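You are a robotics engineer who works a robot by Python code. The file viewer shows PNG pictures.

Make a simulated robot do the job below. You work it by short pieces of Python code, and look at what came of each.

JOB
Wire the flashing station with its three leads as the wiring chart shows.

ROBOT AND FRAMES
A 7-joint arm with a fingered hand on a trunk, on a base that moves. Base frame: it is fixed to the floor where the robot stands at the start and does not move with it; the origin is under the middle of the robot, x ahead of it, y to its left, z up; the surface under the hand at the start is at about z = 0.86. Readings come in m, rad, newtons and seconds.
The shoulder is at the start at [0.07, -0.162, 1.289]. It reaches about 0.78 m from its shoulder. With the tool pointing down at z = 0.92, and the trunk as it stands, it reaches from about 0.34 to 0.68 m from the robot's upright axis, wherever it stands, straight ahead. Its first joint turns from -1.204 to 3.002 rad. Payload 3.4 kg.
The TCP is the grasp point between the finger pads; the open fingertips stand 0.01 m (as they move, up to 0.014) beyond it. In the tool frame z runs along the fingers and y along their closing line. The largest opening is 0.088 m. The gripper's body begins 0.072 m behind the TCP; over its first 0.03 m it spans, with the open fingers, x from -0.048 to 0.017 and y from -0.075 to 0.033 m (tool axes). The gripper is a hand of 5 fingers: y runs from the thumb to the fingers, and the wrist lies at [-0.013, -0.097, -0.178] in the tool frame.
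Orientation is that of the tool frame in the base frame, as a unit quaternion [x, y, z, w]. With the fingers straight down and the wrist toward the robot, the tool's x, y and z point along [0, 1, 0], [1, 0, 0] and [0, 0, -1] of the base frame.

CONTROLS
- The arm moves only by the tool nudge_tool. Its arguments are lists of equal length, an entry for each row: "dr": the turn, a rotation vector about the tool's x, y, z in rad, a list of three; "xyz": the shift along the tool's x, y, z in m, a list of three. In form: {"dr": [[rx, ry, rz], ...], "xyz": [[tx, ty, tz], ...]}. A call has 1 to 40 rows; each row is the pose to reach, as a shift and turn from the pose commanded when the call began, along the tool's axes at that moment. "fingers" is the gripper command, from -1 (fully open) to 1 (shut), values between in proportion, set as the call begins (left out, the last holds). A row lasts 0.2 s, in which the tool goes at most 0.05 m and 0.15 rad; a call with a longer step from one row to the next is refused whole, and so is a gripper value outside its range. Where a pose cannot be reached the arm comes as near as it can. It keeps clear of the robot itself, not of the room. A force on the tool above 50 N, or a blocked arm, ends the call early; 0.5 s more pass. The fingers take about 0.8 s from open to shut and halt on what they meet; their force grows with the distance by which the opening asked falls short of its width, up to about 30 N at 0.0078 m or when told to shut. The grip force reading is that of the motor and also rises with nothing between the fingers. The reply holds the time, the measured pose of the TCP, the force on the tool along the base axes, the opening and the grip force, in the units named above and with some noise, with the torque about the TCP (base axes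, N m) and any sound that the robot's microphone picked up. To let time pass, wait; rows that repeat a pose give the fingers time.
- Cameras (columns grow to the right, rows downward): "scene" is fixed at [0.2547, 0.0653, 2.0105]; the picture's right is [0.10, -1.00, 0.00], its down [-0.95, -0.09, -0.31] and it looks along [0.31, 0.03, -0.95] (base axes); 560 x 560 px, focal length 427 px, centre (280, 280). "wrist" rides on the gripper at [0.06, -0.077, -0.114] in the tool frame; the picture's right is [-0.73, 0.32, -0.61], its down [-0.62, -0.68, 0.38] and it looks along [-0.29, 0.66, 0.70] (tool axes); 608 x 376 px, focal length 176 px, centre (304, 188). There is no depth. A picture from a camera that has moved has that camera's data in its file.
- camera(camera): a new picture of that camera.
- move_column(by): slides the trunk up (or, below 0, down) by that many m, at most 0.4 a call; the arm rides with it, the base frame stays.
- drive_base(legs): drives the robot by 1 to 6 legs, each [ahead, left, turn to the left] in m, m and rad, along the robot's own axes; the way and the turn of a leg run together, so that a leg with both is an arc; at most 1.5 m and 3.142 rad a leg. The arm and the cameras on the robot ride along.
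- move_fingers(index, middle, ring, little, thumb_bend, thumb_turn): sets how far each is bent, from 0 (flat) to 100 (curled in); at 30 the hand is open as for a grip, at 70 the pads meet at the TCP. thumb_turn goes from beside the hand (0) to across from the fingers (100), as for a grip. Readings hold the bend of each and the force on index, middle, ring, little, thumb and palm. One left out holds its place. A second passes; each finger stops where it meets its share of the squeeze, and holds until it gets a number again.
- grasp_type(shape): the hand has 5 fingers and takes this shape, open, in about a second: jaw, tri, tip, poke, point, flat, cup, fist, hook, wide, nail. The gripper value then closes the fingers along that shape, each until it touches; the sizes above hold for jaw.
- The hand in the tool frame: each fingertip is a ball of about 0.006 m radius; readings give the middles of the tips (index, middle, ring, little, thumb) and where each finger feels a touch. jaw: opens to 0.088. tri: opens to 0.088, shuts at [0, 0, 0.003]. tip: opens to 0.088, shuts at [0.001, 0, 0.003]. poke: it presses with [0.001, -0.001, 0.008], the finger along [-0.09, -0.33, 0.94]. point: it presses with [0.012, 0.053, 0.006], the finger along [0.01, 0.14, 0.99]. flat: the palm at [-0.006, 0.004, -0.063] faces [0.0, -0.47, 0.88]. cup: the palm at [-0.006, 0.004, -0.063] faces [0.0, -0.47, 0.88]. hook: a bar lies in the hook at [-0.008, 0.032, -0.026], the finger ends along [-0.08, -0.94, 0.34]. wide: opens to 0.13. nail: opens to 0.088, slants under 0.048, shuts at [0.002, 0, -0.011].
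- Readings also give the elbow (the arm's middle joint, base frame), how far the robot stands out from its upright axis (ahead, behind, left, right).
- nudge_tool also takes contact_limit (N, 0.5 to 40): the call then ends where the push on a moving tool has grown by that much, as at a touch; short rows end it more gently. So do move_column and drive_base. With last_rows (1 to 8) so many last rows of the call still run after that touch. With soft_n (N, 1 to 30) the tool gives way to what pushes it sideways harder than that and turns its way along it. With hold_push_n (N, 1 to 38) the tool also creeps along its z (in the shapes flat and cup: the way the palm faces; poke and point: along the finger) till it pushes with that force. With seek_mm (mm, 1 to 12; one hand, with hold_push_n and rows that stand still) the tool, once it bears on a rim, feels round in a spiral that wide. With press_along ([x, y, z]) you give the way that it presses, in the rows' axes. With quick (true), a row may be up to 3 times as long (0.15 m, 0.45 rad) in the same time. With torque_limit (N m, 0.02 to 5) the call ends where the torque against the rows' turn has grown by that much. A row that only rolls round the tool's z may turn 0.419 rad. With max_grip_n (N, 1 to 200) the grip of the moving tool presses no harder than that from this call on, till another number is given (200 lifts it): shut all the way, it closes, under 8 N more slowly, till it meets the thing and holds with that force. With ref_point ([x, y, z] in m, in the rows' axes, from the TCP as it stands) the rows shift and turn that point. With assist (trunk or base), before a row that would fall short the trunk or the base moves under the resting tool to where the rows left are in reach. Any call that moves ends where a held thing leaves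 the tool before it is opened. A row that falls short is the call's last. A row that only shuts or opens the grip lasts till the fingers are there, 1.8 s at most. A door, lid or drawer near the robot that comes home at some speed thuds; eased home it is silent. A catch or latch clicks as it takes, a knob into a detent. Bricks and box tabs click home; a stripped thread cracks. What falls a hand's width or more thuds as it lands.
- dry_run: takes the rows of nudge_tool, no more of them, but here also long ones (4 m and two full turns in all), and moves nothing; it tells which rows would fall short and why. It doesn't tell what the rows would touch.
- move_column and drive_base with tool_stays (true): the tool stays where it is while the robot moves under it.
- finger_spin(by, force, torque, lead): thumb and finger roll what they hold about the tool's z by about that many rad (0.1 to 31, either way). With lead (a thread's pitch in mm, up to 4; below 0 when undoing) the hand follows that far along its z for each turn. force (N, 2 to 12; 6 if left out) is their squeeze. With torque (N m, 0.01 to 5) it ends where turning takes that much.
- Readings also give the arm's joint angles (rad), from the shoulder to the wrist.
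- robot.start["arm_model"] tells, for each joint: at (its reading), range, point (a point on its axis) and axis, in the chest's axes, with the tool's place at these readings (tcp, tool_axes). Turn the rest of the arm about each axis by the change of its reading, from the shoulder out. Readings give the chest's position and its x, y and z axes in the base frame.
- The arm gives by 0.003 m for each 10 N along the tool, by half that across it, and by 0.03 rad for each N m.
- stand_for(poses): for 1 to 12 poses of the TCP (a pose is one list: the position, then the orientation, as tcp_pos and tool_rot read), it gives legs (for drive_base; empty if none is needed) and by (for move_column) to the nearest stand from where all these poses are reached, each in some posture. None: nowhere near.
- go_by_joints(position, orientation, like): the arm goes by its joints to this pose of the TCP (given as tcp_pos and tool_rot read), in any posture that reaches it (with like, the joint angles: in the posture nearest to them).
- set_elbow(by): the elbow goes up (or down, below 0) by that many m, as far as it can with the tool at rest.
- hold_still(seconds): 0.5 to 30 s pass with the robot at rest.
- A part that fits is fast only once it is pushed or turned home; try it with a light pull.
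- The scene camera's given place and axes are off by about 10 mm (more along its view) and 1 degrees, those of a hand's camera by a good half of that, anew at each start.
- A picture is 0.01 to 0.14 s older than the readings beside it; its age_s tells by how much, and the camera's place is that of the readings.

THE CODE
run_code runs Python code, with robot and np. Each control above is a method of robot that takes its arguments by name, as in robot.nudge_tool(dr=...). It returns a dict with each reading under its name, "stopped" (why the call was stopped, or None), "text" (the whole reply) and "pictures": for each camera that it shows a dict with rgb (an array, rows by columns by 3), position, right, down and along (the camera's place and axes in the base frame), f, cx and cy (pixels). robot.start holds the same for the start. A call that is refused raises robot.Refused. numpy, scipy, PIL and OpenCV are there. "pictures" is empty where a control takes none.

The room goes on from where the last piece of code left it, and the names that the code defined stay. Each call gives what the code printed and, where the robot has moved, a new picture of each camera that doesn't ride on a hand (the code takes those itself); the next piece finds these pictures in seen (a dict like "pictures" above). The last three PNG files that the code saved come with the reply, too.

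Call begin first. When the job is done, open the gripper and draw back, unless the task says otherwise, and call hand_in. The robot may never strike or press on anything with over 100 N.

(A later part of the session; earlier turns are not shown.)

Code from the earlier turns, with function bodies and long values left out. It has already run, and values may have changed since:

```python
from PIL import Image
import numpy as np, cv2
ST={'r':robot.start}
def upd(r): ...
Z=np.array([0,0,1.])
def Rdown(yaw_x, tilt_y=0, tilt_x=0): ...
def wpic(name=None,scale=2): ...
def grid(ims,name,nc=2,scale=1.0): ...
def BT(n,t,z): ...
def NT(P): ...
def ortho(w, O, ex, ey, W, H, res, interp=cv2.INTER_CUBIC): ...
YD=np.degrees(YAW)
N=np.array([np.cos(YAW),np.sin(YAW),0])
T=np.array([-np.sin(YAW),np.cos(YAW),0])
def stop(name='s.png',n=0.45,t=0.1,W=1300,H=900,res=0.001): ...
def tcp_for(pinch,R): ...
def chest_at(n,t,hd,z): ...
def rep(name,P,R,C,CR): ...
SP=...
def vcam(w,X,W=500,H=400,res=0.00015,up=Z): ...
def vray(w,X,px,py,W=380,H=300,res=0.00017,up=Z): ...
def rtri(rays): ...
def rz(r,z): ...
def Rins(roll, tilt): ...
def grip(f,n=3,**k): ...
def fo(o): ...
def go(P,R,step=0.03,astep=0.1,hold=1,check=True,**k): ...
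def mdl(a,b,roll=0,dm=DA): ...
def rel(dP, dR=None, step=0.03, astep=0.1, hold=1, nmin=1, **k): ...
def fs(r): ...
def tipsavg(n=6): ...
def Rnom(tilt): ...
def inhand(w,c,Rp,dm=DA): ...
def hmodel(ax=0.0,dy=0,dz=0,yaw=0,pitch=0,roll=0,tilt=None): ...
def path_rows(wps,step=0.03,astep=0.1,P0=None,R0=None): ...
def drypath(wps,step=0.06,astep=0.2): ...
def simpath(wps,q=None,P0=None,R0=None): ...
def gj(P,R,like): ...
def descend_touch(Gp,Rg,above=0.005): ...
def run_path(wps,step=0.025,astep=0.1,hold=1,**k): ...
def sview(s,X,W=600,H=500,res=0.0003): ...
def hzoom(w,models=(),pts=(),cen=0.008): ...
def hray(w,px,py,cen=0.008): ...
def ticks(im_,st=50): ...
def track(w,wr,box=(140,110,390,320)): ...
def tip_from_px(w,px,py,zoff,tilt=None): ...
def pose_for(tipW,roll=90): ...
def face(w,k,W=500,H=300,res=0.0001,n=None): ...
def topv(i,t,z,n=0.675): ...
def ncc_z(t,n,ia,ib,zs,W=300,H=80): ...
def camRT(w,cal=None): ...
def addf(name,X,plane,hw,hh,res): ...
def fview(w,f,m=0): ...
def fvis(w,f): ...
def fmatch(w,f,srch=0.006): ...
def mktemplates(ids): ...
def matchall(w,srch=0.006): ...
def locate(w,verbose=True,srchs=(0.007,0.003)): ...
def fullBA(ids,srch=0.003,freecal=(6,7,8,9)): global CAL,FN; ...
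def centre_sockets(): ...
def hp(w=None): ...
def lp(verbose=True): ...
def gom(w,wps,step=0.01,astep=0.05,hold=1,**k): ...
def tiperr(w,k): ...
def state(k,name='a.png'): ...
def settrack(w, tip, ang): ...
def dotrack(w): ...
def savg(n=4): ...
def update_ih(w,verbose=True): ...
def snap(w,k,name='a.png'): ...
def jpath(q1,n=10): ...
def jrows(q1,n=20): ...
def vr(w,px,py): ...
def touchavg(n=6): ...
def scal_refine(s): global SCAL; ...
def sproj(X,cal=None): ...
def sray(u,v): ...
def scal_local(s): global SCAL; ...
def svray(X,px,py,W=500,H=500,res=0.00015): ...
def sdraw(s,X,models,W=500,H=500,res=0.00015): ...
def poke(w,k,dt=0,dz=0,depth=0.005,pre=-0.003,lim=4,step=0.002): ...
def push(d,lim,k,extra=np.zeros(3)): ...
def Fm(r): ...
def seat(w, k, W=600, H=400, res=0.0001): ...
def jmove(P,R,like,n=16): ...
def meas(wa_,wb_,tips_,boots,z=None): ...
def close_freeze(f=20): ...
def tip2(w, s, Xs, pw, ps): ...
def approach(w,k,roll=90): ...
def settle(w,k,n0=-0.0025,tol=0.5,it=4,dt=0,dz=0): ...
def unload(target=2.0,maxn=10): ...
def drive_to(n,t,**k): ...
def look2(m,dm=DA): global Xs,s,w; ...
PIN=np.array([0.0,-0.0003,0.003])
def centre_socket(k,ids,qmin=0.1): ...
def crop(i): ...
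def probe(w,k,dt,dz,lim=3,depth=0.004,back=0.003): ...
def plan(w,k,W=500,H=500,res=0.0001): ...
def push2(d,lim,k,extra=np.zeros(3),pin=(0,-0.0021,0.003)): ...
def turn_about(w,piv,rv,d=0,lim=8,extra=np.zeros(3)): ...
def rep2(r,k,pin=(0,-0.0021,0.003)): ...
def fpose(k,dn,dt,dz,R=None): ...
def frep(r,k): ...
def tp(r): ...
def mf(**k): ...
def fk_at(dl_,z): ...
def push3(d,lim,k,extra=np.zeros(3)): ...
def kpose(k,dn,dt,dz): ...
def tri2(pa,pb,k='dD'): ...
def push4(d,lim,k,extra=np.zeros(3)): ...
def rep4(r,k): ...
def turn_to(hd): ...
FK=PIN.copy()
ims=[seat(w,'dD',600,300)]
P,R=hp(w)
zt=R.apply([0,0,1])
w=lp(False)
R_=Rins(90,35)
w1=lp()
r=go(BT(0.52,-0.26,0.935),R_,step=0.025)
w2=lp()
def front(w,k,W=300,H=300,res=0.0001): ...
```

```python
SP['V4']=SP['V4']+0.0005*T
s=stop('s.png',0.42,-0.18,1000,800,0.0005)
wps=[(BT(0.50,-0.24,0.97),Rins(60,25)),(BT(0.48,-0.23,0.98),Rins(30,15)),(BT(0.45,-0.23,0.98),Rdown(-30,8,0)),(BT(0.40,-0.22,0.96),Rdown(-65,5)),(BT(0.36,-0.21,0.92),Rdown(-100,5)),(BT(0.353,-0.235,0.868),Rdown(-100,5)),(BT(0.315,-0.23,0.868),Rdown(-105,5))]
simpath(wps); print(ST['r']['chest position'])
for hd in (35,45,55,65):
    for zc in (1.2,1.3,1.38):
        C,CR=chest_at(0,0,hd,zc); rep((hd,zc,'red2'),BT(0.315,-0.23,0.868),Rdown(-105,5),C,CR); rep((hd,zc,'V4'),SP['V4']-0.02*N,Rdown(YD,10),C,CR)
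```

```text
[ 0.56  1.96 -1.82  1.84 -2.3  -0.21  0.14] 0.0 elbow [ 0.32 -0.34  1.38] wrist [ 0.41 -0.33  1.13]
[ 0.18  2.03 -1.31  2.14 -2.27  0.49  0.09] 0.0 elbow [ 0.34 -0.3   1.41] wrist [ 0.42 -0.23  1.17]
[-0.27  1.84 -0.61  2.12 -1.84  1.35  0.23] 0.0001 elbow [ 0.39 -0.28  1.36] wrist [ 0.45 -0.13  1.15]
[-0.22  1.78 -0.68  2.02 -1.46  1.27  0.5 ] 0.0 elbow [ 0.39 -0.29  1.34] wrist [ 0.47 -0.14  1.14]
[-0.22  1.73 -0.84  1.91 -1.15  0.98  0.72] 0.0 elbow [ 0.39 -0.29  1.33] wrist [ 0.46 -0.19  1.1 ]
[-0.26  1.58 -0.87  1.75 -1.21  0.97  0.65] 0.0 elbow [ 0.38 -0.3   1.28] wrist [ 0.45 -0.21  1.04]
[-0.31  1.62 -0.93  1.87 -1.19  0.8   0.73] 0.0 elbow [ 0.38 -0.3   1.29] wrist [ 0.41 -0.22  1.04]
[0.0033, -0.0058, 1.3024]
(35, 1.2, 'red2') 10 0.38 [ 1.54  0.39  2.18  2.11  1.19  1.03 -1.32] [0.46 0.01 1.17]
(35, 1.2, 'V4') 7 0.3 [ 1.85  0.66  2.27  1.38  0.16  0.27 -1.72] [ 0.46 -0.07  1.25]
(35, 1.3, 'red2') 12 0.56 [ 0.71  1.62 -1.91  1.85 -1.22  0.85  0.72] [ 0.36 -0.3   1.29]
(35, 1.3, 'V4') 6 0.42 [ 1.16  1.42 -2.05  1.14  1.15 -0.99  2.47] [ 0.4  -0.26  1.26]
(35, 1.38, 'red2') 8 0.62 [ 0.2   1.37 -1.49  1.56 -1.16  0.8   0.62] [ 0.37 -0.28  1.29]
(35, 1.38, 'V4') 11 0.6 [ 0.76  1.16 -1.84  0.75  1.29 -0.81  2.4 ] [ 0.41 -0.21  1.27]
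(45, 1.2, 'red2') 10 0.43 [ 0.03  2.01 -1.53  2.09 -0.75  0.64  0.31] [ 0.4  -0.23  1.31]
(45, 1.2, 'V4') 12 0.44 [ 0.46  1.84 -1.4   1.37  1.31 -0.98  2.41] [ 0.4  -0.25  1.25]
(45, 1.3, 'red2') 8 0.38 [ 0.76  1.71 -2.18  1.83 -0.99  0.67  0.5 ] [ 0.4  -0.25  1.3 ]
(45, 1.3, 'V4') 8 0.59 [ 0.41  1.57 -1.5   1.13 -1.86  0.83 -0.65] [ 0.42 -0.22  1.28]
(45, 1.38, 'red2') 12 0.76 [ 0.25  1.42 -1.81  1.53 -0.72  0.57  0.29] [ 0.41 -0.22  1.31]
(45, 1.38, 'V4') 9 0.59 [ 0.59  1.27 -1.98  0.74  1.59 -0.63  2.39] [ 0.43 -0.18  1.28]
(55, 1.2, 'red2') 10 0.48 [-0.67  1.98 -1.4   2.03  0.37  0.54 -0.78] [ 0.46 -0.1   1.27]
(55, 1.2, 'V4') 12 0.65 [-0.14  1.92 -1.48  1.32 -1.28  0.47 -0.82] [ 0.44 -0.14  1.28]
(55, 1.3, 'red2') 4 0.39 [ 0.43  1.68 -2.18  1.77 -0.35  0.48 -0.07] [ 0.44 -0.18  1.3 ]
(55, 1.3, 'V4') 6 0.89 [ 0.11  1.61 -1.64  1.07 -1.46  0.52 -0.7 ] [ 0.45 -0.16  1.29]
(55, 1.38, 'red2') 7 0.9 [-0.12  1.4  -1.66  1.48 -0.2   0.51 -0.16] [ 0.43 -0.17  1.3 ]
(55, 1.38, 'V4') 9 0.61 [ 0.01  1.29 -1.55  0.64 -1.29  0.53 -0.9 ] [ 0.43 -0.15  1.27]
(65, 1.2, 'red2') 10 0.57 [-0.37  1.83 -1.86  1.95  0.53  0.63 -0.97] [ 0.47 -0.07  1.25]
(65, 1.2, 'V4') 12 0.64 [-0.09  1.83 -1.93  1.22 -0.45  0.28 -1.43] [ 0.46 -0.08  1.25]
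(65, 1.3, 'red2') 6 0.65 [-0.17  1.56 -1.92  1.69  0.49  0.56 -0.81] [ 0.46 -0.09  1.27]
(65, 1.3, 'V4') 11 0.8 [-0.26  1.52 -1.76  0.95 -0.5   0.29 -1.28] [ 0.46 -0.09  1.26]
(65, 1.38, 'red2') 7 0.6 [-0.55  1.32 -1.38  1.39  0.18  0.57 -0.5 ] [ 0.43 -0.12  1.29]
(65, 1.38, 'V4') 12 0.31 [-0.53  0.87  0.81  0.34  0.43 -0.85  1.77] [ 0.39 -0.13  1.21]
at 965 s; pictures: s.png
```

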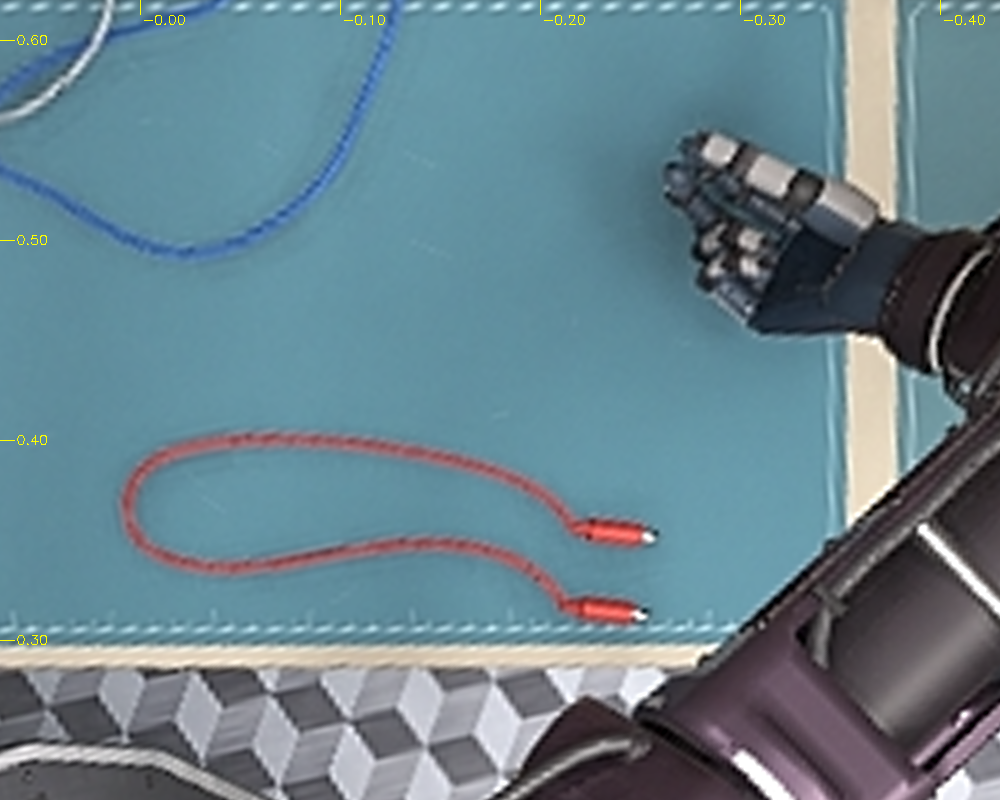

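```python
r=run_path(wps[:2])
r=turn_to(55)
wps2=[(BT(0.45,-0.23,0.97),Rdown(-30,8,0)),(BT(0.41,-0.22,0.95),Rdown(-65,5)),(BT(0.365,-0.20,0.91),Rdown(-100,5))]
simpath(wps2+wps[-2:]); print(drypath(wps2+wps[-2:]))
```

```text
[ 0.5027 -0.2402  0.9709] [0.552, 1.963, -1.815, 1.841, -2.274, -0.211, 0.11] 0.0 [-0.4, -0.8, 0.4]
[ 0.4824 -0.2305  0.9795] [0.23, 2.025, -1.339, 2.135, -2.262, 0.508, 0.059] 0.1 [-0.3, -0.5, -0.7]
None 55.4 [-0.0001, -0.0043, 0.967] [0.639, 2.218, -2.087, 2.044, -2.534, 0.246, 0.281] [0.0038, -0.0046, 1.3027]
[ 0.23  2.   -1.6   2.1  -1.87  0.89  0.28] 0.0 elbow [ 0.43 -0.17  1.4 ] wrist [ 0.45 -0.13  1.14]
[ 0.31  1.94 -1.68  1.94 -1.28  0.85  0.27] 0.0 elbow [ 0.43 -0.18  1.38] wrist [ 0.48 -0.14  1.13]
[ 0.43  1.83 -1.92  1.84 -0.74  0.68  0.29] 0.0 elbow [ 0.43 -0.19  1.35] wrist [ 0.46 -0.18  1.09]
[ 0.48  1.68 -2.16  1.68 -0.49  0.59  0.01] 0.0 elbow [ 0.44 -0.18  1.3 ] wrist [ 0.45 -0.21  1.04]
[ 0.49  1.67 -2.24  1.79 -0.35  0.46 -0.07] 0.0001 elbow [ 0.44 -0.18  1.3 ] wrist [ 0.41 -0.22  1.04]
(14, 'every row is in reach')
at 972 s; pictures: scene
```

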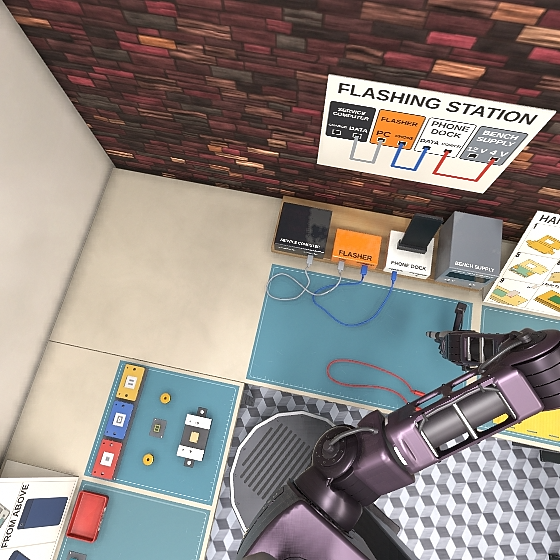

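```python
r=grip(fo(0.024),n=3,max_grip_n=6)
r=run_path(wps2)
wa=wpic(); wa['dx']=None
Rr=Rdown(-100,5)
r=go(BT(0.30,-0.20,0.90),Rr,step=0.02,hold=2); wb=wpic(); wb['dx']=None
Xc=BT(0.335,-0.24,0.865)
Image.fromarray(np.hstack([ticks(vcam(wa,Xc,500,500,0.0002)),ticks(vcam(wb,Xc,500,500,0.0002))])).resize((1800,900),Image.LANCZOS).save('a.png')
Image.fromarray(wb['rgb']).resize((1216,752),Image.LANCZOS).save('b.png'); print(NT(camRT(wa)[0]),NT(camRT(wb)[0]))
```

```text
[ 0.4526 -0.2283  0.9704] [0.246, 2.002, -1.6, 2.103, -1.876, 0.897, 0.288] 0.0 [-0.5, 0.2, -0.6]
[ 0.412  -0.2214  0.9492] [0.311, 1.941, -1.681, 1.941, -1.281, 0.843, 0.265] 0.1 [-0.6, 0.6, -0.3]
[ 0.3671 -0.2     0.9096] [0.4, 1.829, -1.904, 1.845, -0.737, 0.672, 0.278] 0.0 [1.0, -0.1, 0.1]
[ 0.4369 -0.254   1.0233] [ 0.3705 -0.2551  1.0152]
at 981 s; pictures: scene, a.png, b.png
```

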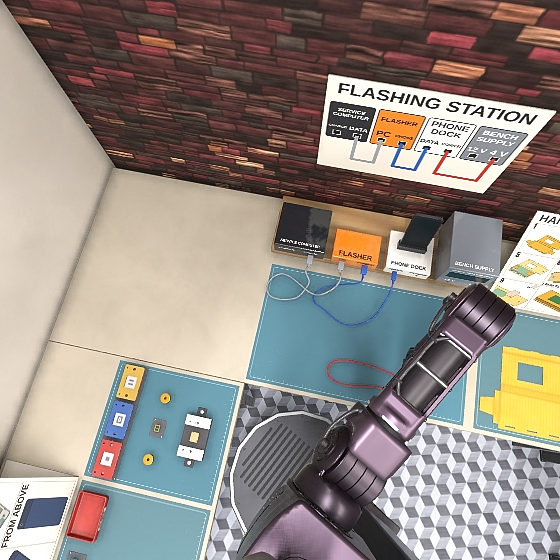

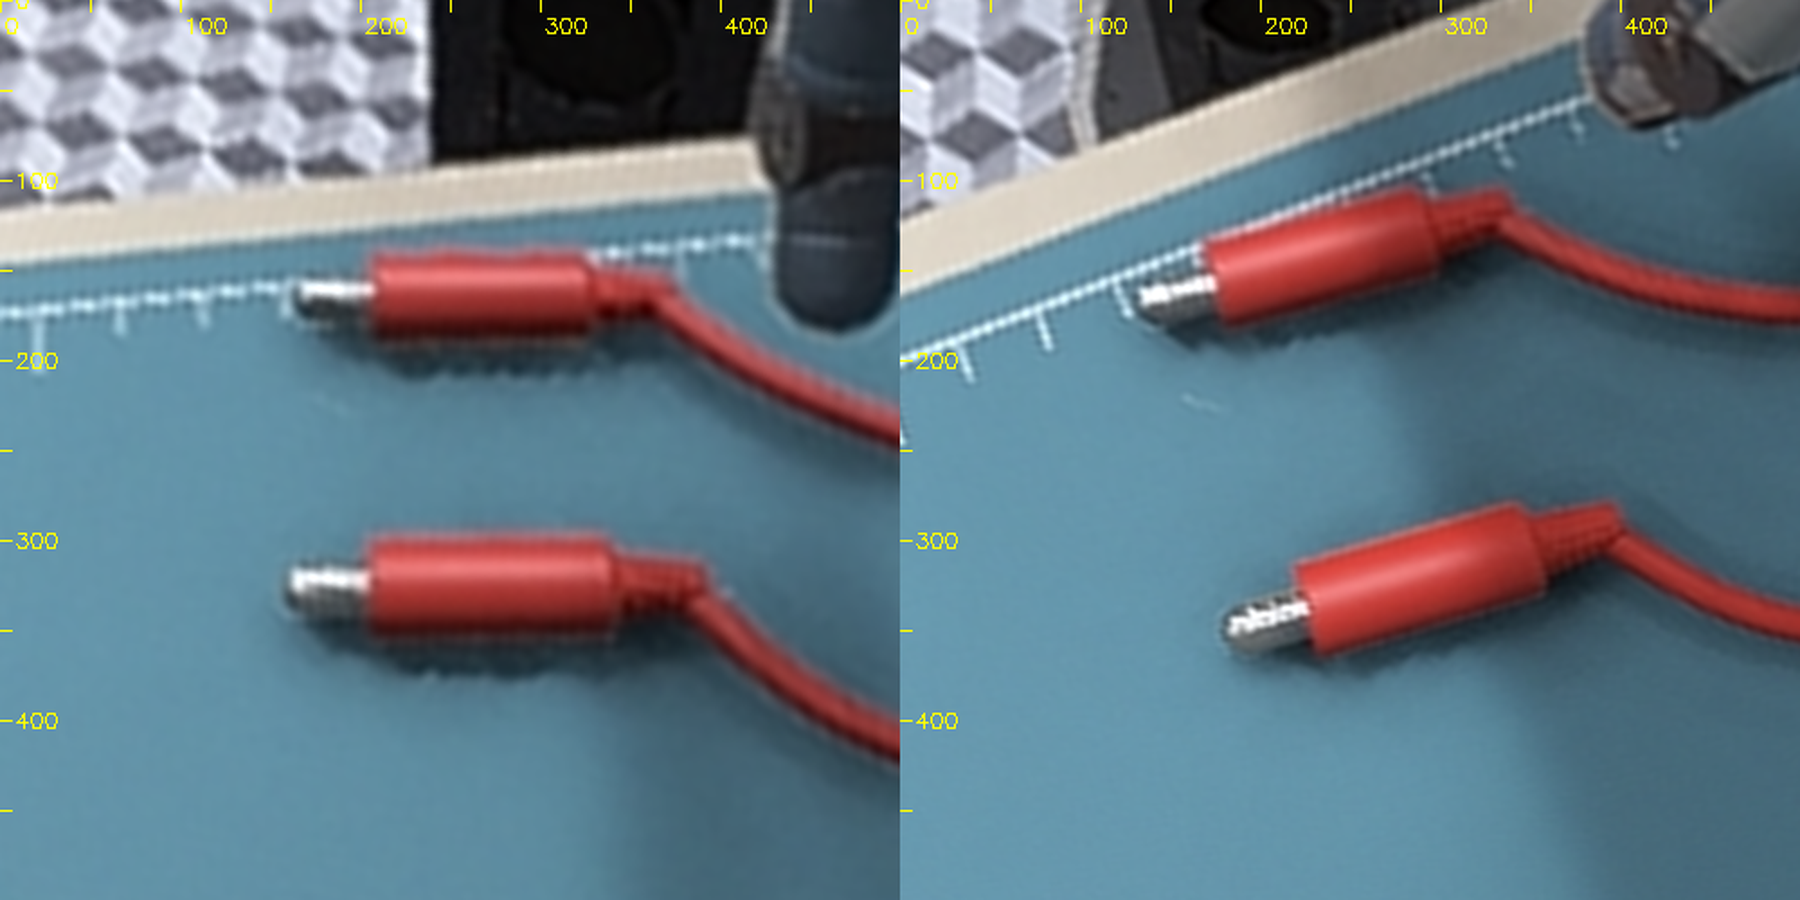

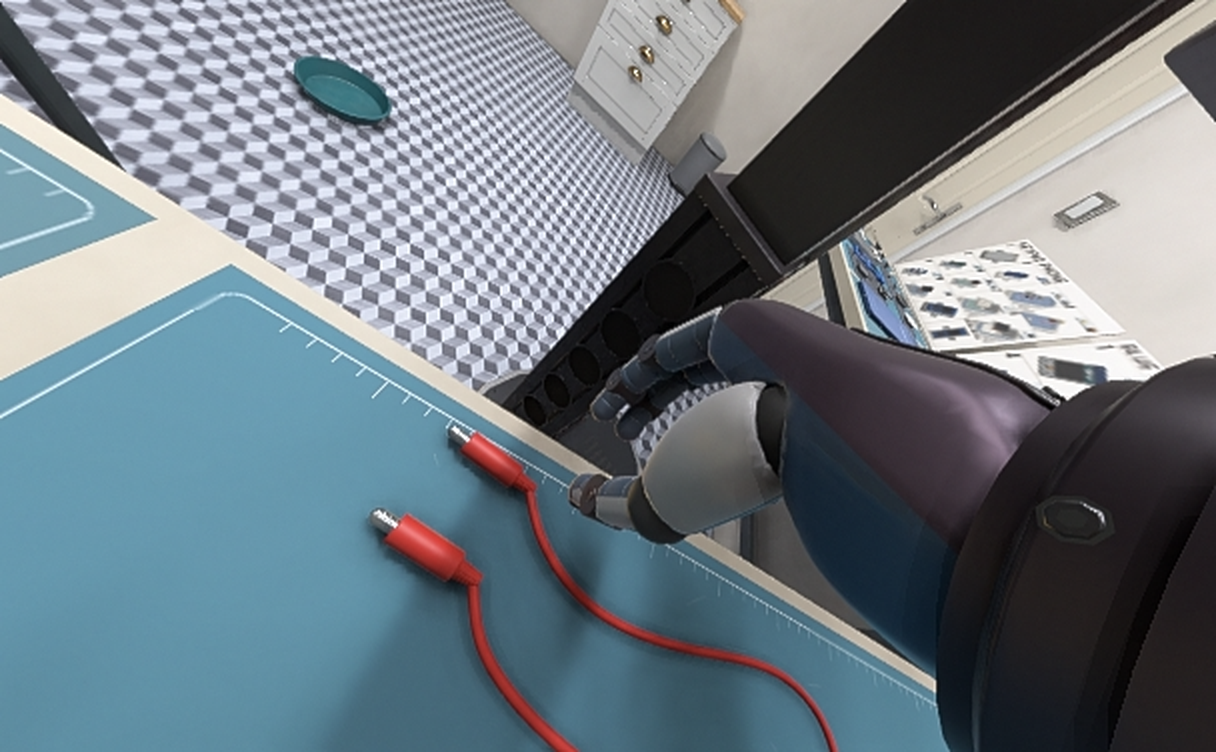

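```python
def vr2(w,px,py): return vray(w,Xc,px,py,500,500,0.0002)
def meas2(tips_,boots,z=0.865):
    a,e=rtri([vr2(wa,*tips_[0]),vr2(wb,*tips_[1])]); b,e2=rtri([vr2(wa,*boots[0]),vr2(wb,*boots[1])]); print('tri',NT(a),NT(b),e,e2,np.linalg.norm(a-b))
    a=rz(vr2(wb,*tips_[1]),z); b=rz(vr2(wb,*boots[1]),z); d=a-b; yaw=np.degrees(np.arctan2(d[1],d[0])); print(NT(a),NT(b),np.linalg.norm(d),'yaw',yaw); return a,b,yaw
a1,b1,y1=meas2([(158,327),(181,354)],[(390,321),(399,291)])
a2,b2,y2=meas2([(161,167),(131,170)],[(368,163),(338,116)])
TILT=8
d1=(a1-b1)/np.linalg.norm(a1-b1); Rg=Rdown(y1,TILT); Gp=a1-d1*(0.0093+0.0145); Gp[2]=0.866
r=go(tcp_for(Gp+0.022*Z,Rg),Rg,step=0.015,hold=2); w=wpic(); w['dx']=None
P,R=hp(w); print(NT(P+R.apply(PIN)-Gp)*1000,r['joint angles']); tp(r)
Image.fromarray(ticks(vcam(w,Xc,500,500,0.0002))).resize((1000,1000),Image.LANCZOS).save('a.png')
Image.fromarray(ticks(hzoom(w,pts=[a1,b1,Gp]))).save('b.png')
```

```text
tri [ 0.3487 -0.2601  0.8625] [ 0.3542 -0.2156  0.8638] [0.0004 0.0004] [0.0002 0.0002] 0.044792127316368176
[ 0.349  -0.2603  0.865 ] [ 0.3543 -0.2162  0.865 ] 0.044499093809389205 yaw -103.78007398659304
tri [ 0.3081 -0.2558  0.8603] [ 0.3149 -0.2112  0.8627] [0. 0.] [0.0002 0.0002] 0.04517597531162413
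[ 0.31   -0.2558  0.865 ] [ 0.3157 -0.2117  0.865 ] 0.04450454288348325 yaw -104.34464768300705
[-1.4186  0.4948 22.3437] [0.401, 1.763, -2.047, 1.758, -0.565, 0.611, 0.141]
[59.0, 60.0, 95.0, 97.0, 60.0, 100.0] [[7.1, 17.0, 3.2], [-8.1, 17.5, 3.1], [0.2, -19.1, 2.9]] 0.0233
at 982 s; pictures: scene, a.png, b.png
```

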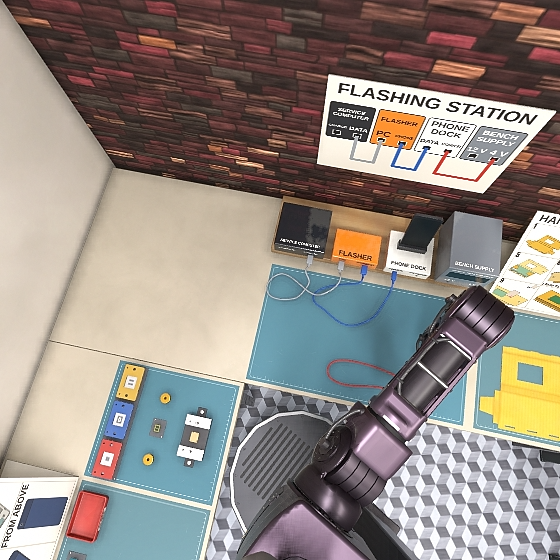

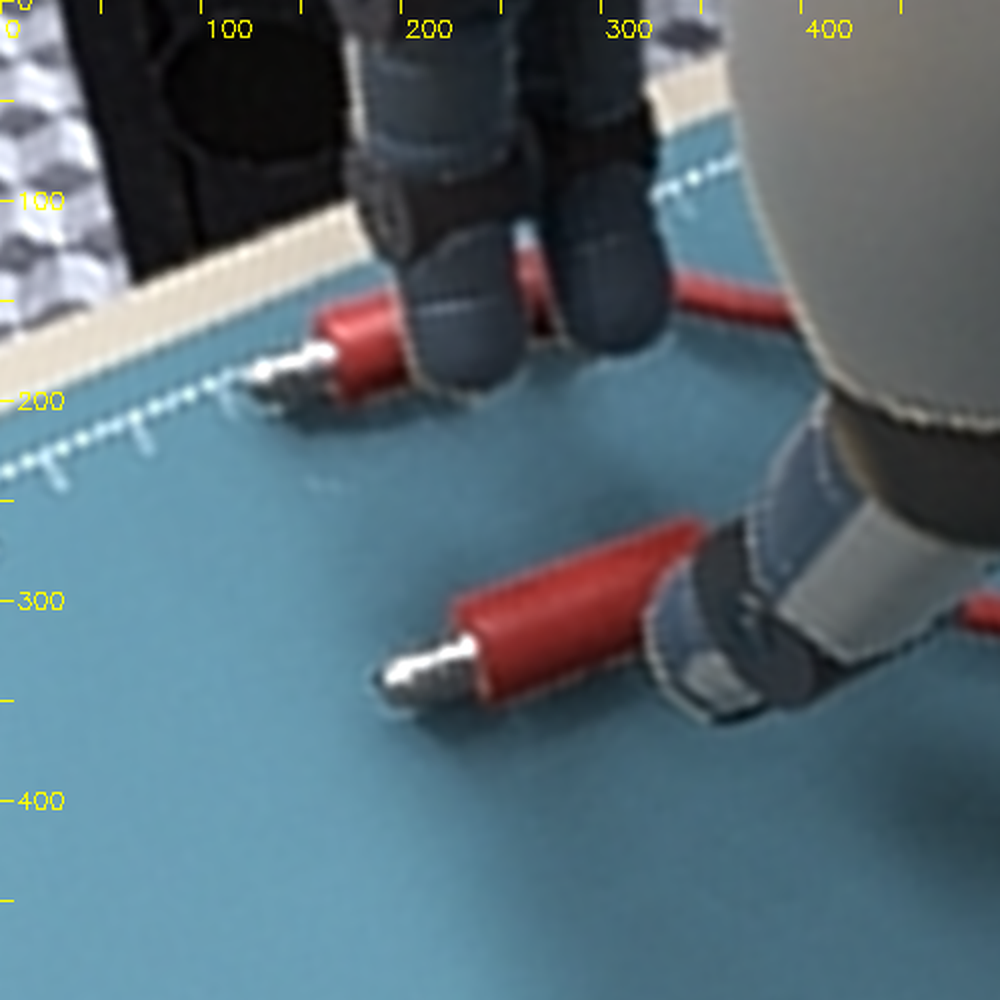

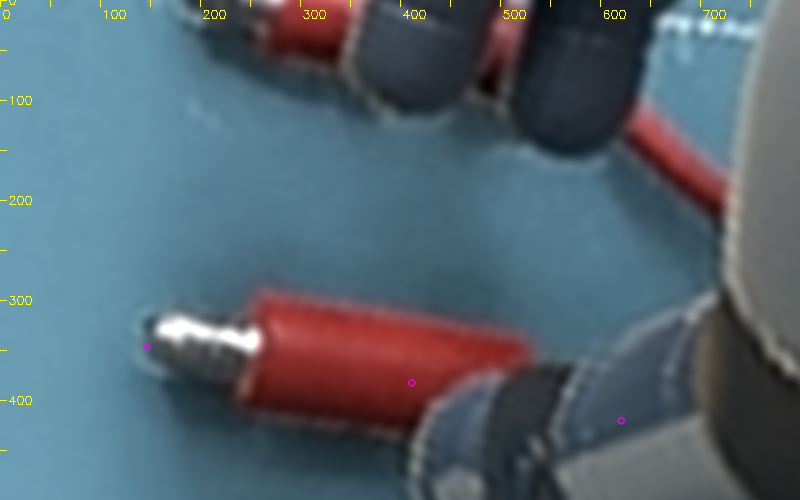

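```python
TILT=5; Rg=Rdown(y1,TILT)
Gp=a1-d1*(0.0093+0.0150)-0.0005*N; Gp[2]=0.866
w=descend_touch(Gp,Rg); w['dx']=None; i1=ticks(hzoom(w,pts=[a1,b1,Gp]))
r=grip(1,n=8,max_grip_n=5,hold_push_n=2.5); fs(r); tp(r)
w=wpic(); w['dx']=None; i2=ticks(hzoom(w))
Image.fromarray(np.hstack([i1,i2])).save('a.png')
```

```text
STOPPED stopped in row 8: the force on the tool changed by as much as was asked; the commanded pos [0.4, 1.2, 1.8]
pinch cam [ 0.3519 -0.2361  0.8662] tcp [ 0.354  -0.2363  0.8681] want [ 0.3514 -0.2362  0.866 ]
{'opening': 0.0054, 'grip_force': 5.6, 'finger forces': [2.4, 4.2, 0.1, 0.1, 5.0, 0.1], 'contact_force': [-0.2, 1.8, 2.6], 'mean force': [-0.05, 0.66, 2.18]} [0.0065, 0.0095, 0.0031] [0.0005, -0.0102, 0.0033] [('touch', [[0.0069, 0.0048, 0.0058], [-0.0093, 0.006, 0.0057], None, None, [0.0001, -0.0052, 0.0039]])]
[67.0, 67.0, 100.0, 100.0, 68.0, 100.0] [[6.5, 9.5, 3.1], [-6.8, 8.6, 2.9], [0.5, -10.2, 3.3]] 0.0054
at 988 s; pictures: scene, a.png
```

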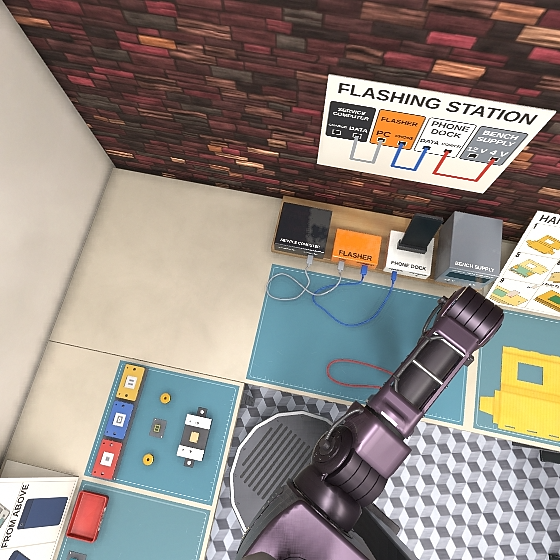

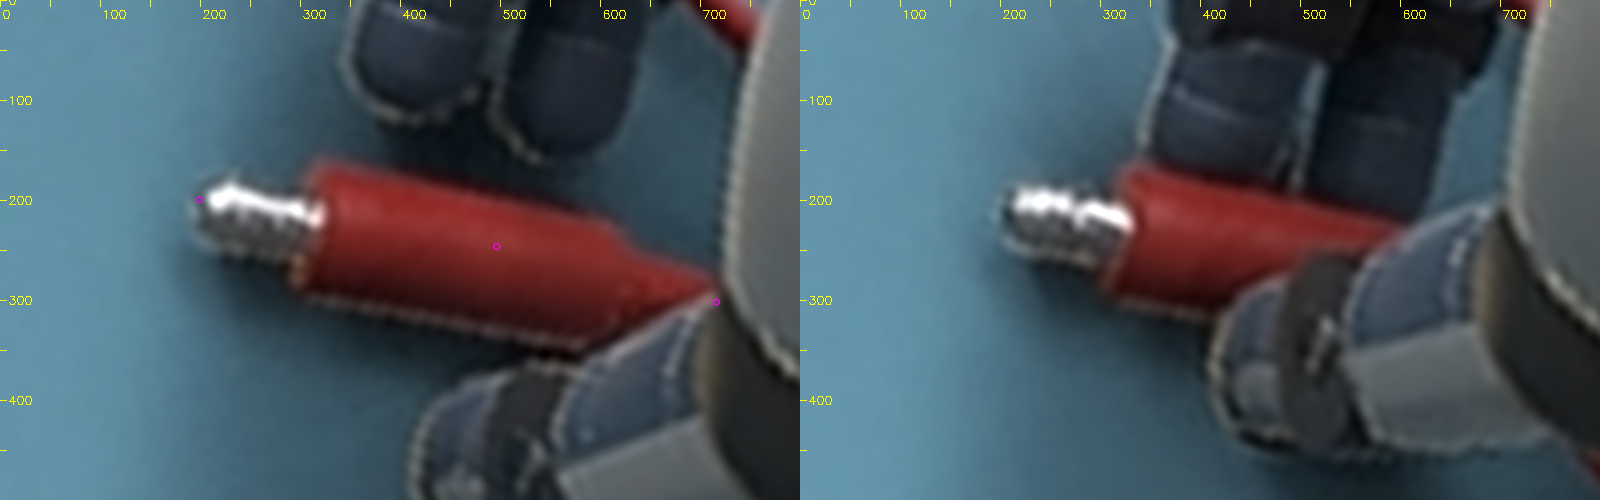

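```python
r=grip(1,n=4,max_grip_n=13,hold_push_n=3); fs(r); tp(r)
r=grip(1,n=4,max_grip_n=19,hold_push_n=3); fs(r); tp(r)
r=upd(robot.move_fingers(little=100)); tp(r)
w=wpic(); w['dx']=None; i1=ticks(hzoom(w)); P,R=hp(w); print(NT(P+R.apply(PIN)))
r=rel(0.015*Z,step=0.003,hold=3); tp(r); print(r['finger forces'],r.get('touch'))
w=wpic(); w['dx']=None; i2=ticks(hzoom(w))
Image.fromarray(np.hstack([i1,i2])).save('a.png')
```

```text
{'opening': 0.0055, 'grip_force': 13.3, 'finger forces': [6.3, 6.8, 0.0, 0.0, 12.8, 0.0], 'contact_force': [0.7, 0.5, 2.0], 'mean force': [0.22, 0.46, 2.7]} [0.0085, 0.0075, 0.0031] [0.0001, -0.0089, 0.0015] [('touch', [[0.0083, 0.0052, 0.0041], [-0.0072, 0.006, 0.0051], None, None, [0.0008, -0.0048, 0.0039]])]
[68.0, 67.0, 100.0, 100.0, 68.0, 100.0] [[8.5, 7.5, 3.1], [-6.8, 8.6, 2.9], [0.1, -8.9, 1.5]] 0.0055
{'opening': 0.0053, 'grip_force': 18.9, 'finger forces': [8.8, 8.4, 0.0, 0.0, 17.0, 0.0], 'contact_force': [-1.0, -0.8, 2.9], 'mean force': [0.32, -0.36, 4.01]} [0.0085, 0.0075, 0.0031] [-0.0008, -0.0074, 0.0015] [('touch', [[0.0073, 0.005, 0.0049], [-0.0088, 0.0064, 0.0039], None, None, [-0.0014, -0.0049, 0.0045]])]
[69.0, 68.0, 100.0, 100.0, 68.0, 100.0] [[8.5, 7.5, 3.1], [-7.7, 9.3, 2.9], [-0.8, -7.4, 1.5]] 0.0053
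[69.0, 68.0, 100.0, 100.0, 68.0, 100.0] [[7.2, 7.9, 2.6], [-9.9, 9.1, 3.2], [-0.8, -7.4, 1.5]] 0.0028
[ 0.3546 -0.2363  0.8683]
STOPPED stopped in row 5: the held thing left the tool; the commanded pose is now the measured one [0.0, -0.6, -0.7]
[71.0, 72.0, 100.0, 100.0, 71.0, 100.0] [[7.6, 3.8, 0.9], [-8.4, 2.3, -0.4], [0.4, 2.0, -2.4]] 0.0002
[0.0, 0.0, 0.0, 0.0, 0.1, 0.0] None
at 993 s; pictures: scene, a.png
```

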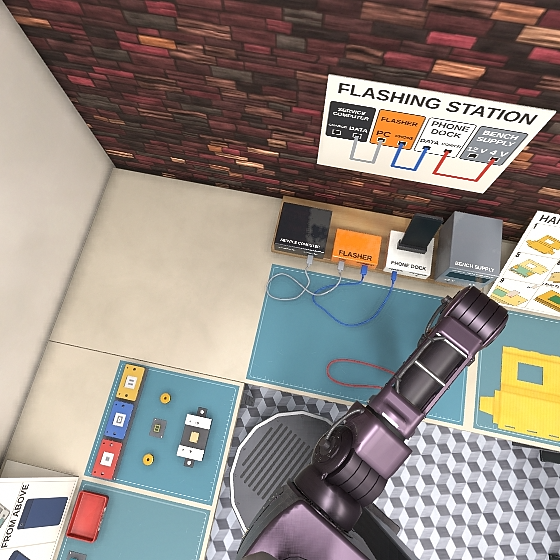

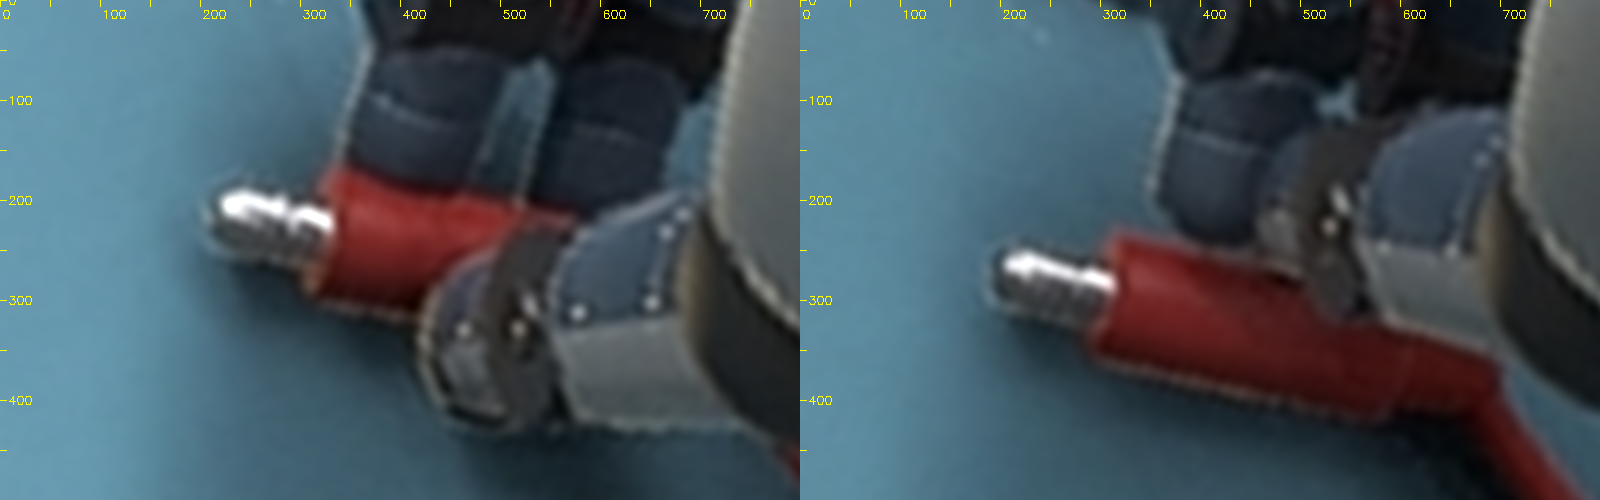

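```python
r=rel(0.006*Z,step=0.003,hold=0)
r=grip(fo(0.024),n=5,max_grip_n=6); tp(r)
TILT=1; Rg=Rdown(y1,TILT)
r=go(tcp_for(Gp+0.009*Z,Rg),Rg,step=0.004,hold=2,contact_limit=2)
w=wpic(); w['dx']=None; P,R=hp(w); print(NT(P+R.apply(PIN)))
Image.fromarray(ticks(hzoom(w,pts=[a1,b1,Gp]))).save('a.png')
```

```text
[59.0, 59.0, 95.0, 97.0, 59.0, 100.0] [[7.3, 18.4, 2.6], [-8.9, 18.3, 3.8], [-0.1, -19.1, 3.0]] 0.0245
[ 0.3521 -0.2348  0.8745]
at 996 s; pictures: scene, a.png
```

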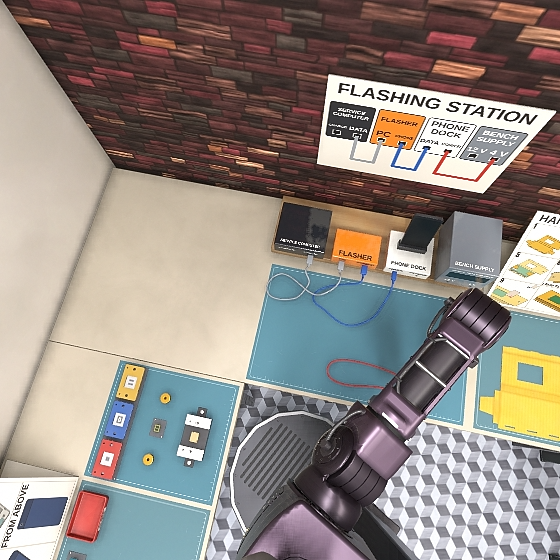

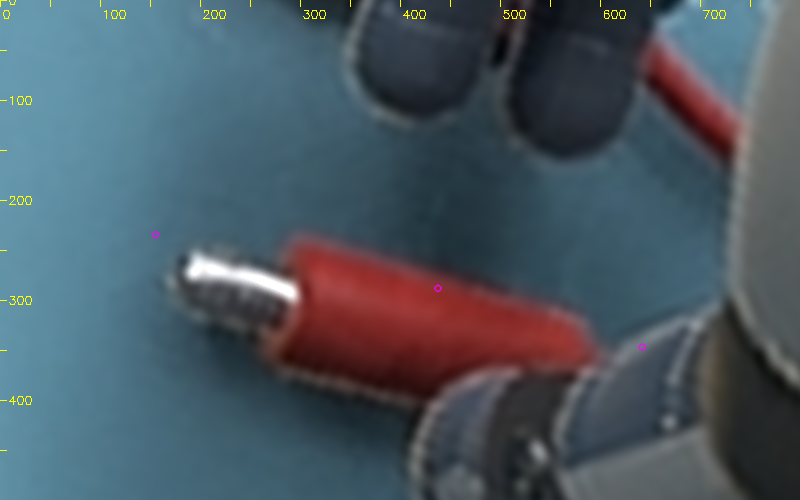

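```python
def hz2w(w,px,py,z=0.865):
    c,d=hray(w,px,py); P,R=hp(w); return rz((P+R.apply(c),R.apply(d)),z)
a1=hz2w(w,172,276); m1=hz2w(w,580,368); d1=(a1-m1)/np.linalg.norm(a1-m1); y1=np.degrees(np.arctan2(d1[1],d1[0])); print(NT(a1),y1,np.linalg.norm(a1-m1))
Rg=Rdown(y1,TILT); Gp=a1-d1*(0.0093+0.0145); Gp[2]=0.866
w=descend_touch(Gp,Rg); w['dx']=None
r=grip(fo(0.024),n=8,hold_push_n=6); print(Fm(r),r['finger forces']); tp(r); w=wpic(); w['dx']=None; P,R=hp(w); print(NT(P+R.apply(PIN)))
r=grip(1,n=8,max_grip_n=5,hold_push_n=7); fs(r); tp(r)
w=wpic(); w['dx']=None; i1=ticks(hzoom(w)); P,R=hp(w); print(NT(P+R.apply(PIN)))
r=grip(1,n=4,max_grip_n=11,hold_push_n=9); fs(r); tp(r)
w=wpic(); w['dx']=None; i2=ticks(hzoom(w)); P,R=hp(w); print(NT(P+R.apply(PIN)))
Image.fromarray(np.hstack([i1,i2])).save('a.png')
```

```text
[ 0.3526 -0.2591  0.865 ] -103.92068759826363 0.03652694215579141
STOPPED stopped in row 10: the force on the tool changed by as much as was asked; the commanded po [0.2, -0.7, -0.3]
pinch cam [ 0.3542 -0.2359  0.867 ] tcp [ 0.3572 -0.2351  0.8669] want [ 0.3555 -0.2355  0.866 ]
[-0.2893  0.3073  5.77  ] [0.3, 0.1, 0.0, 0.0, 5.7, 0.0]
[59.0, 60.0, 95.0, 96.0, 59.0, 100.0] [[8.5, 17.9, 3.6], [-7.9, 17.8, 3.4], [-0.4, -17.3, 2.2]] 0.0246
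[ 0.3534 -0.236   0.8665]
{'opening': 0.0019, 'grip_force': 5.2, 'finger forces': [3.1, 1.7, 0.0, 0.1, 11.7, 0.1], 'contact_force': [2.6, -0.1, 7.4], 'mean force': [1.38, -0.42, 7.78]} [0.0076, 0.005, 0.0031] [-0.0007, -0.0129, 0.003] [('touch', [[0.0078, 0.0004, 0.0052], [-0.0068, 0.0027, 0.0041], None, None, [0.0017, -0.0149, 0.0081]])]
[68.0, 69.0, 100.0, 100.0, 69.0, 100.0] [[7.6, 5.0, 3.1], [-6.6, 7.2, 2.6], [-0.7, -12.9, 3.0]] 0.0019
[ 0.3565 -0.2366  0.8658]
{'opening': 0.0024, 'grip_force': 11.0, 'finger forces': [8.5, 4.6, 0.0, 0.0, 17.5, 0.0], 'contact_force': [3.3, -2.3, 8.0], 'mean force': [2.43, -1.53, 8.29]} [0.0072, 0.0046, 0.004] [-0.0007, -0.0129, 0.003] [('touch', [[0.0057, 0.002, 0.0066], [-0.0068, 0.0017, 0.0042], None, None, [0.0006, -0.0113, 0.0051]])]
[69.0, 70.0, 100.0, 100.0, 65.0, 100.0] [[7.2, 4.6, 4.0], [-7.5, 5.8, 2.8], [-0.7, -12.9, 3.0]] 0.0024
[ 0.356  -0.2369  0.8654]
at 1005 s; pictures: scene, a.png
```

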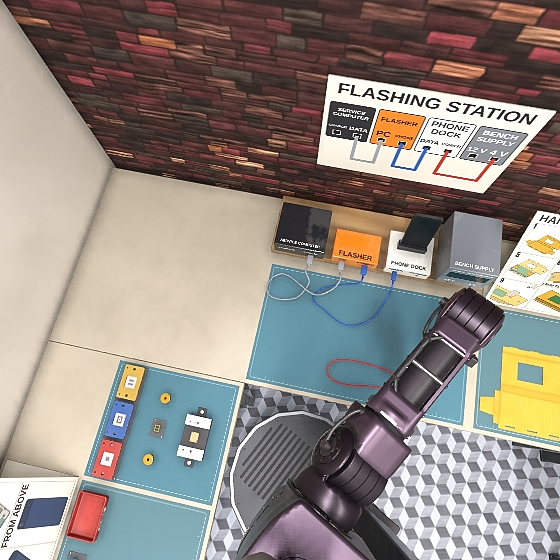

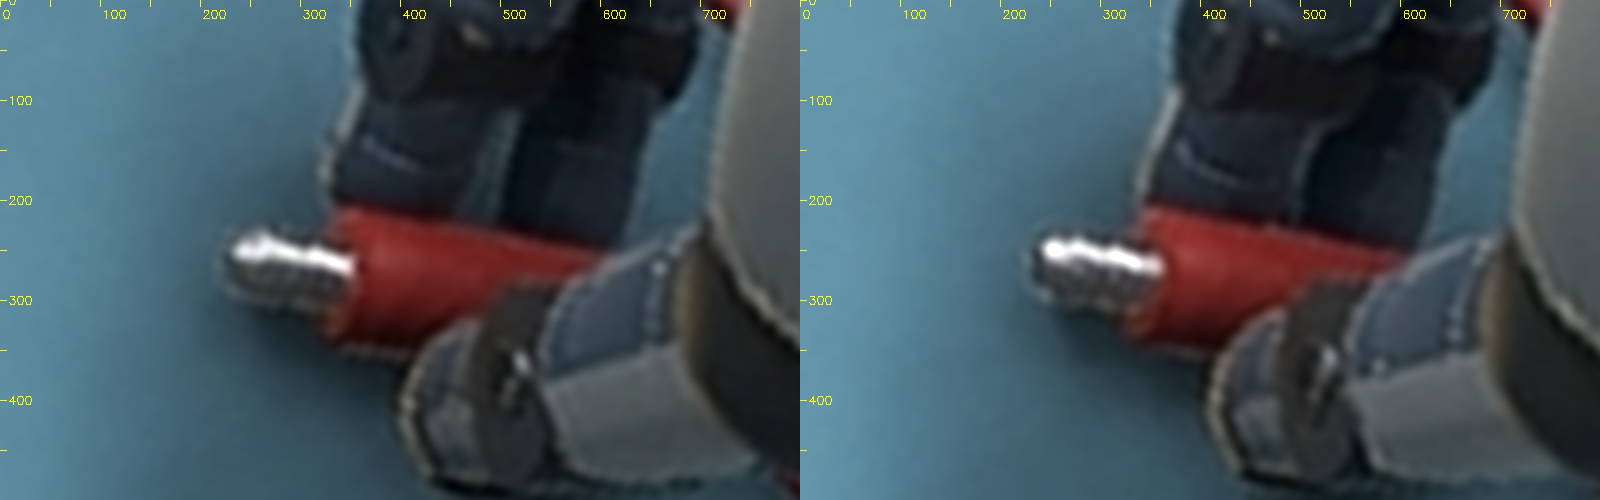

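```python
r=rel(0.001*Z,step=0.001,hold=0)
r=grip(fo(0.018),n=4,max_grip_n=5); tp(r)
r=rel(0.004*Z,step=0.002,hold=1)
w=wpic(); w['dx']=None; i0=ticks(hzoom(w))
Image.fromarray(i0).save('a.png'); P,R=hp(w); print(NT(P+R.apply(PIN)),NT(R.apply([0,0,1])))
```

```text
[62.0, 62.0, 95.0, 97.0, 63.0, 100.0] [[6.8, 15.3, 3.5], [-7.6, 14.7, 3.4], [-0.3, -16.1, 3.4]] 0.0168
[ 0.3546 -0.237   0.8672] [-0.0049 -0.0164 -0.9999]
at 1008 s; pictures: scene, a.png
```

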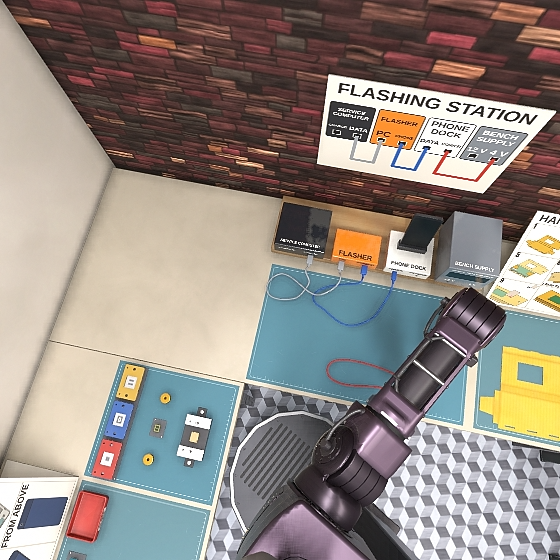

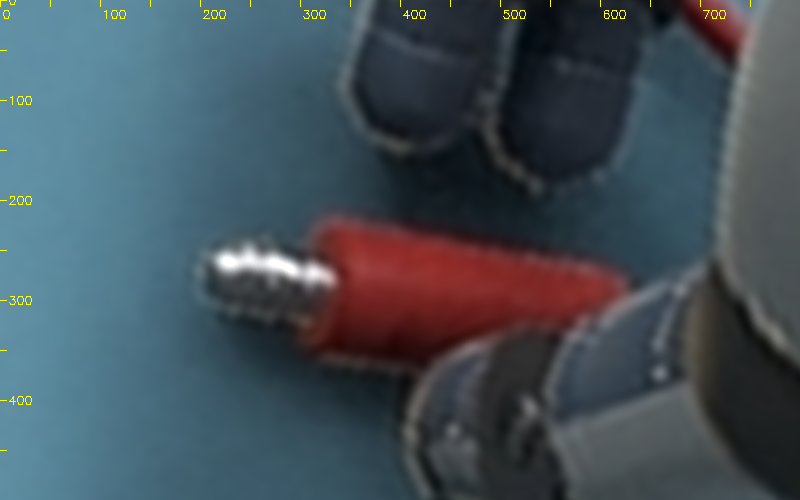

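```python
a1=hz2w(w,200,274,0.864); m1=hz2w(w,625,333,0.864); d1=(a1-m1)/np.linalg.norm(a1-m1); y1=np.degrees(np.arctan2(d1[1],d1[0])); print(NT(a1),y1,np.linalg.norm(a1-m1))
Rg=Rdown(y1,TILT,6); Gp=a1-d1*(0.0093+0.0150); Gp[2]=0.866
r=go(tcp_for(Gp+0.003*Z,Rg),Rg,step=0.002,astep=0.03,hold=1)
w=descend_touch(Gp,Rg,0.003); w['dx']=None
r=grip(fo(0.018),n=6,hold_push_n=3); print(Fm(r),r['finger forces']); tp(r); w=wpic(); w['dx']=None; P,R=hp(w); print(NT(P+R.apply(PIN)))
r=grip(1,n=8,max_grip_n=5,hold_push_n=4); fs(r); tp(r)
w=wpic(); w['dx']=None; i1=ticks(hzoom(w)); P,R=hp(w); print(NT(P+R.apply(PIN)))
r=grip(1,n=4,max_grip_n=10,hold_push_n=6); fs(r); tp(r)
w=wpic(); w['dx']=None; i2=ticks(hzoom(w)); P,R=hp(w); print(NT(P+R.apply(PIN)))
Image.fromarray(np.hstack([i1,i2])).save('a.png')
```

```text
[ 0.358  -0.2613  0.864 ] -98.57914570120177 0.03703076638266382
STOPPED stopped in row 5: the force on the tool changed by as much as was asked; the commanded pos [0.4, 0.4, 0.7]
pinch cam [ 0.3582 -0.2368  0.8673] tcp [ 0.3607 -0.2357  0.8692] want [ 0.3587 -0.237   0.866 ]
[-0.2121  0.4174  3.02  ] [1.3, 2.4, 0.0, 0.0, 0.1, 0.1]
[62.0, 62.0, 95.0, 96.0, 61.0, 100.0] [[6.8, 15.3, 3.5], [-7.4, 14.8, 3.0], [-0.5, -15.7, 1.6]] 0.0194
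[ 0.3576 -0.2366  0.867 ]
{'opening': 0.0036, 'grip_force': 5.4, 'finger forces': [4.7, 3.2, 0.1, 0.0, 6.0, 0.0], 'contact_force': [-1.0, 0.1, 4.7], 'mean force': [-0.85, -0.5, 3.71]} [0.0072, 0.0076, 0.0047] [-0.0001, -0.0103, 0.0034] [('touch', [[0.0055, 0.0057, 0.0068], [-0.0072, 0.0026, 0.0051], None, None, [0.0004, -0.0064, 0.0039]])]
[67.0, 68.0, 100.0, 100.0, 66.0, 100.0] [[7.2, 7.6, 4.7], [-7.9, 6.7, 4.1], [-0.1, -10.3, 3.4]] 0.0036
[ 0.3577 -0.2373  0.8669]
{'opening': 0.0037, 'grip_force': 10.2, 'finger forces': [6.9, 5.2, 0.0, 0.0, 10.7, 0.1], 'contact_force': [-0.7, -0.5, 5.6], 'mean force': [-0.24, -0.61, 5.2]} [0.0072, 0.0076, 0.0047] [-0.0002, -0.0115, 0.0019] [('touch', [[0.0075, 0.0041, 0.0059], [-0.0067, 0.003, 0.0047], None, None, [0.0001, -0.007, 0.0048]])]
[68.0, 69.0, 100.0, 100.0, 66.0, 100.0] [[7.2, 7.6, 4.7], [-6.8, 7.5, 2.4], [-0.2, -11.5, 1.9]] 0.0037
[ 0.3576 -0.2368  0.8667]
at 1017 s; pictures: scene, a.png
```

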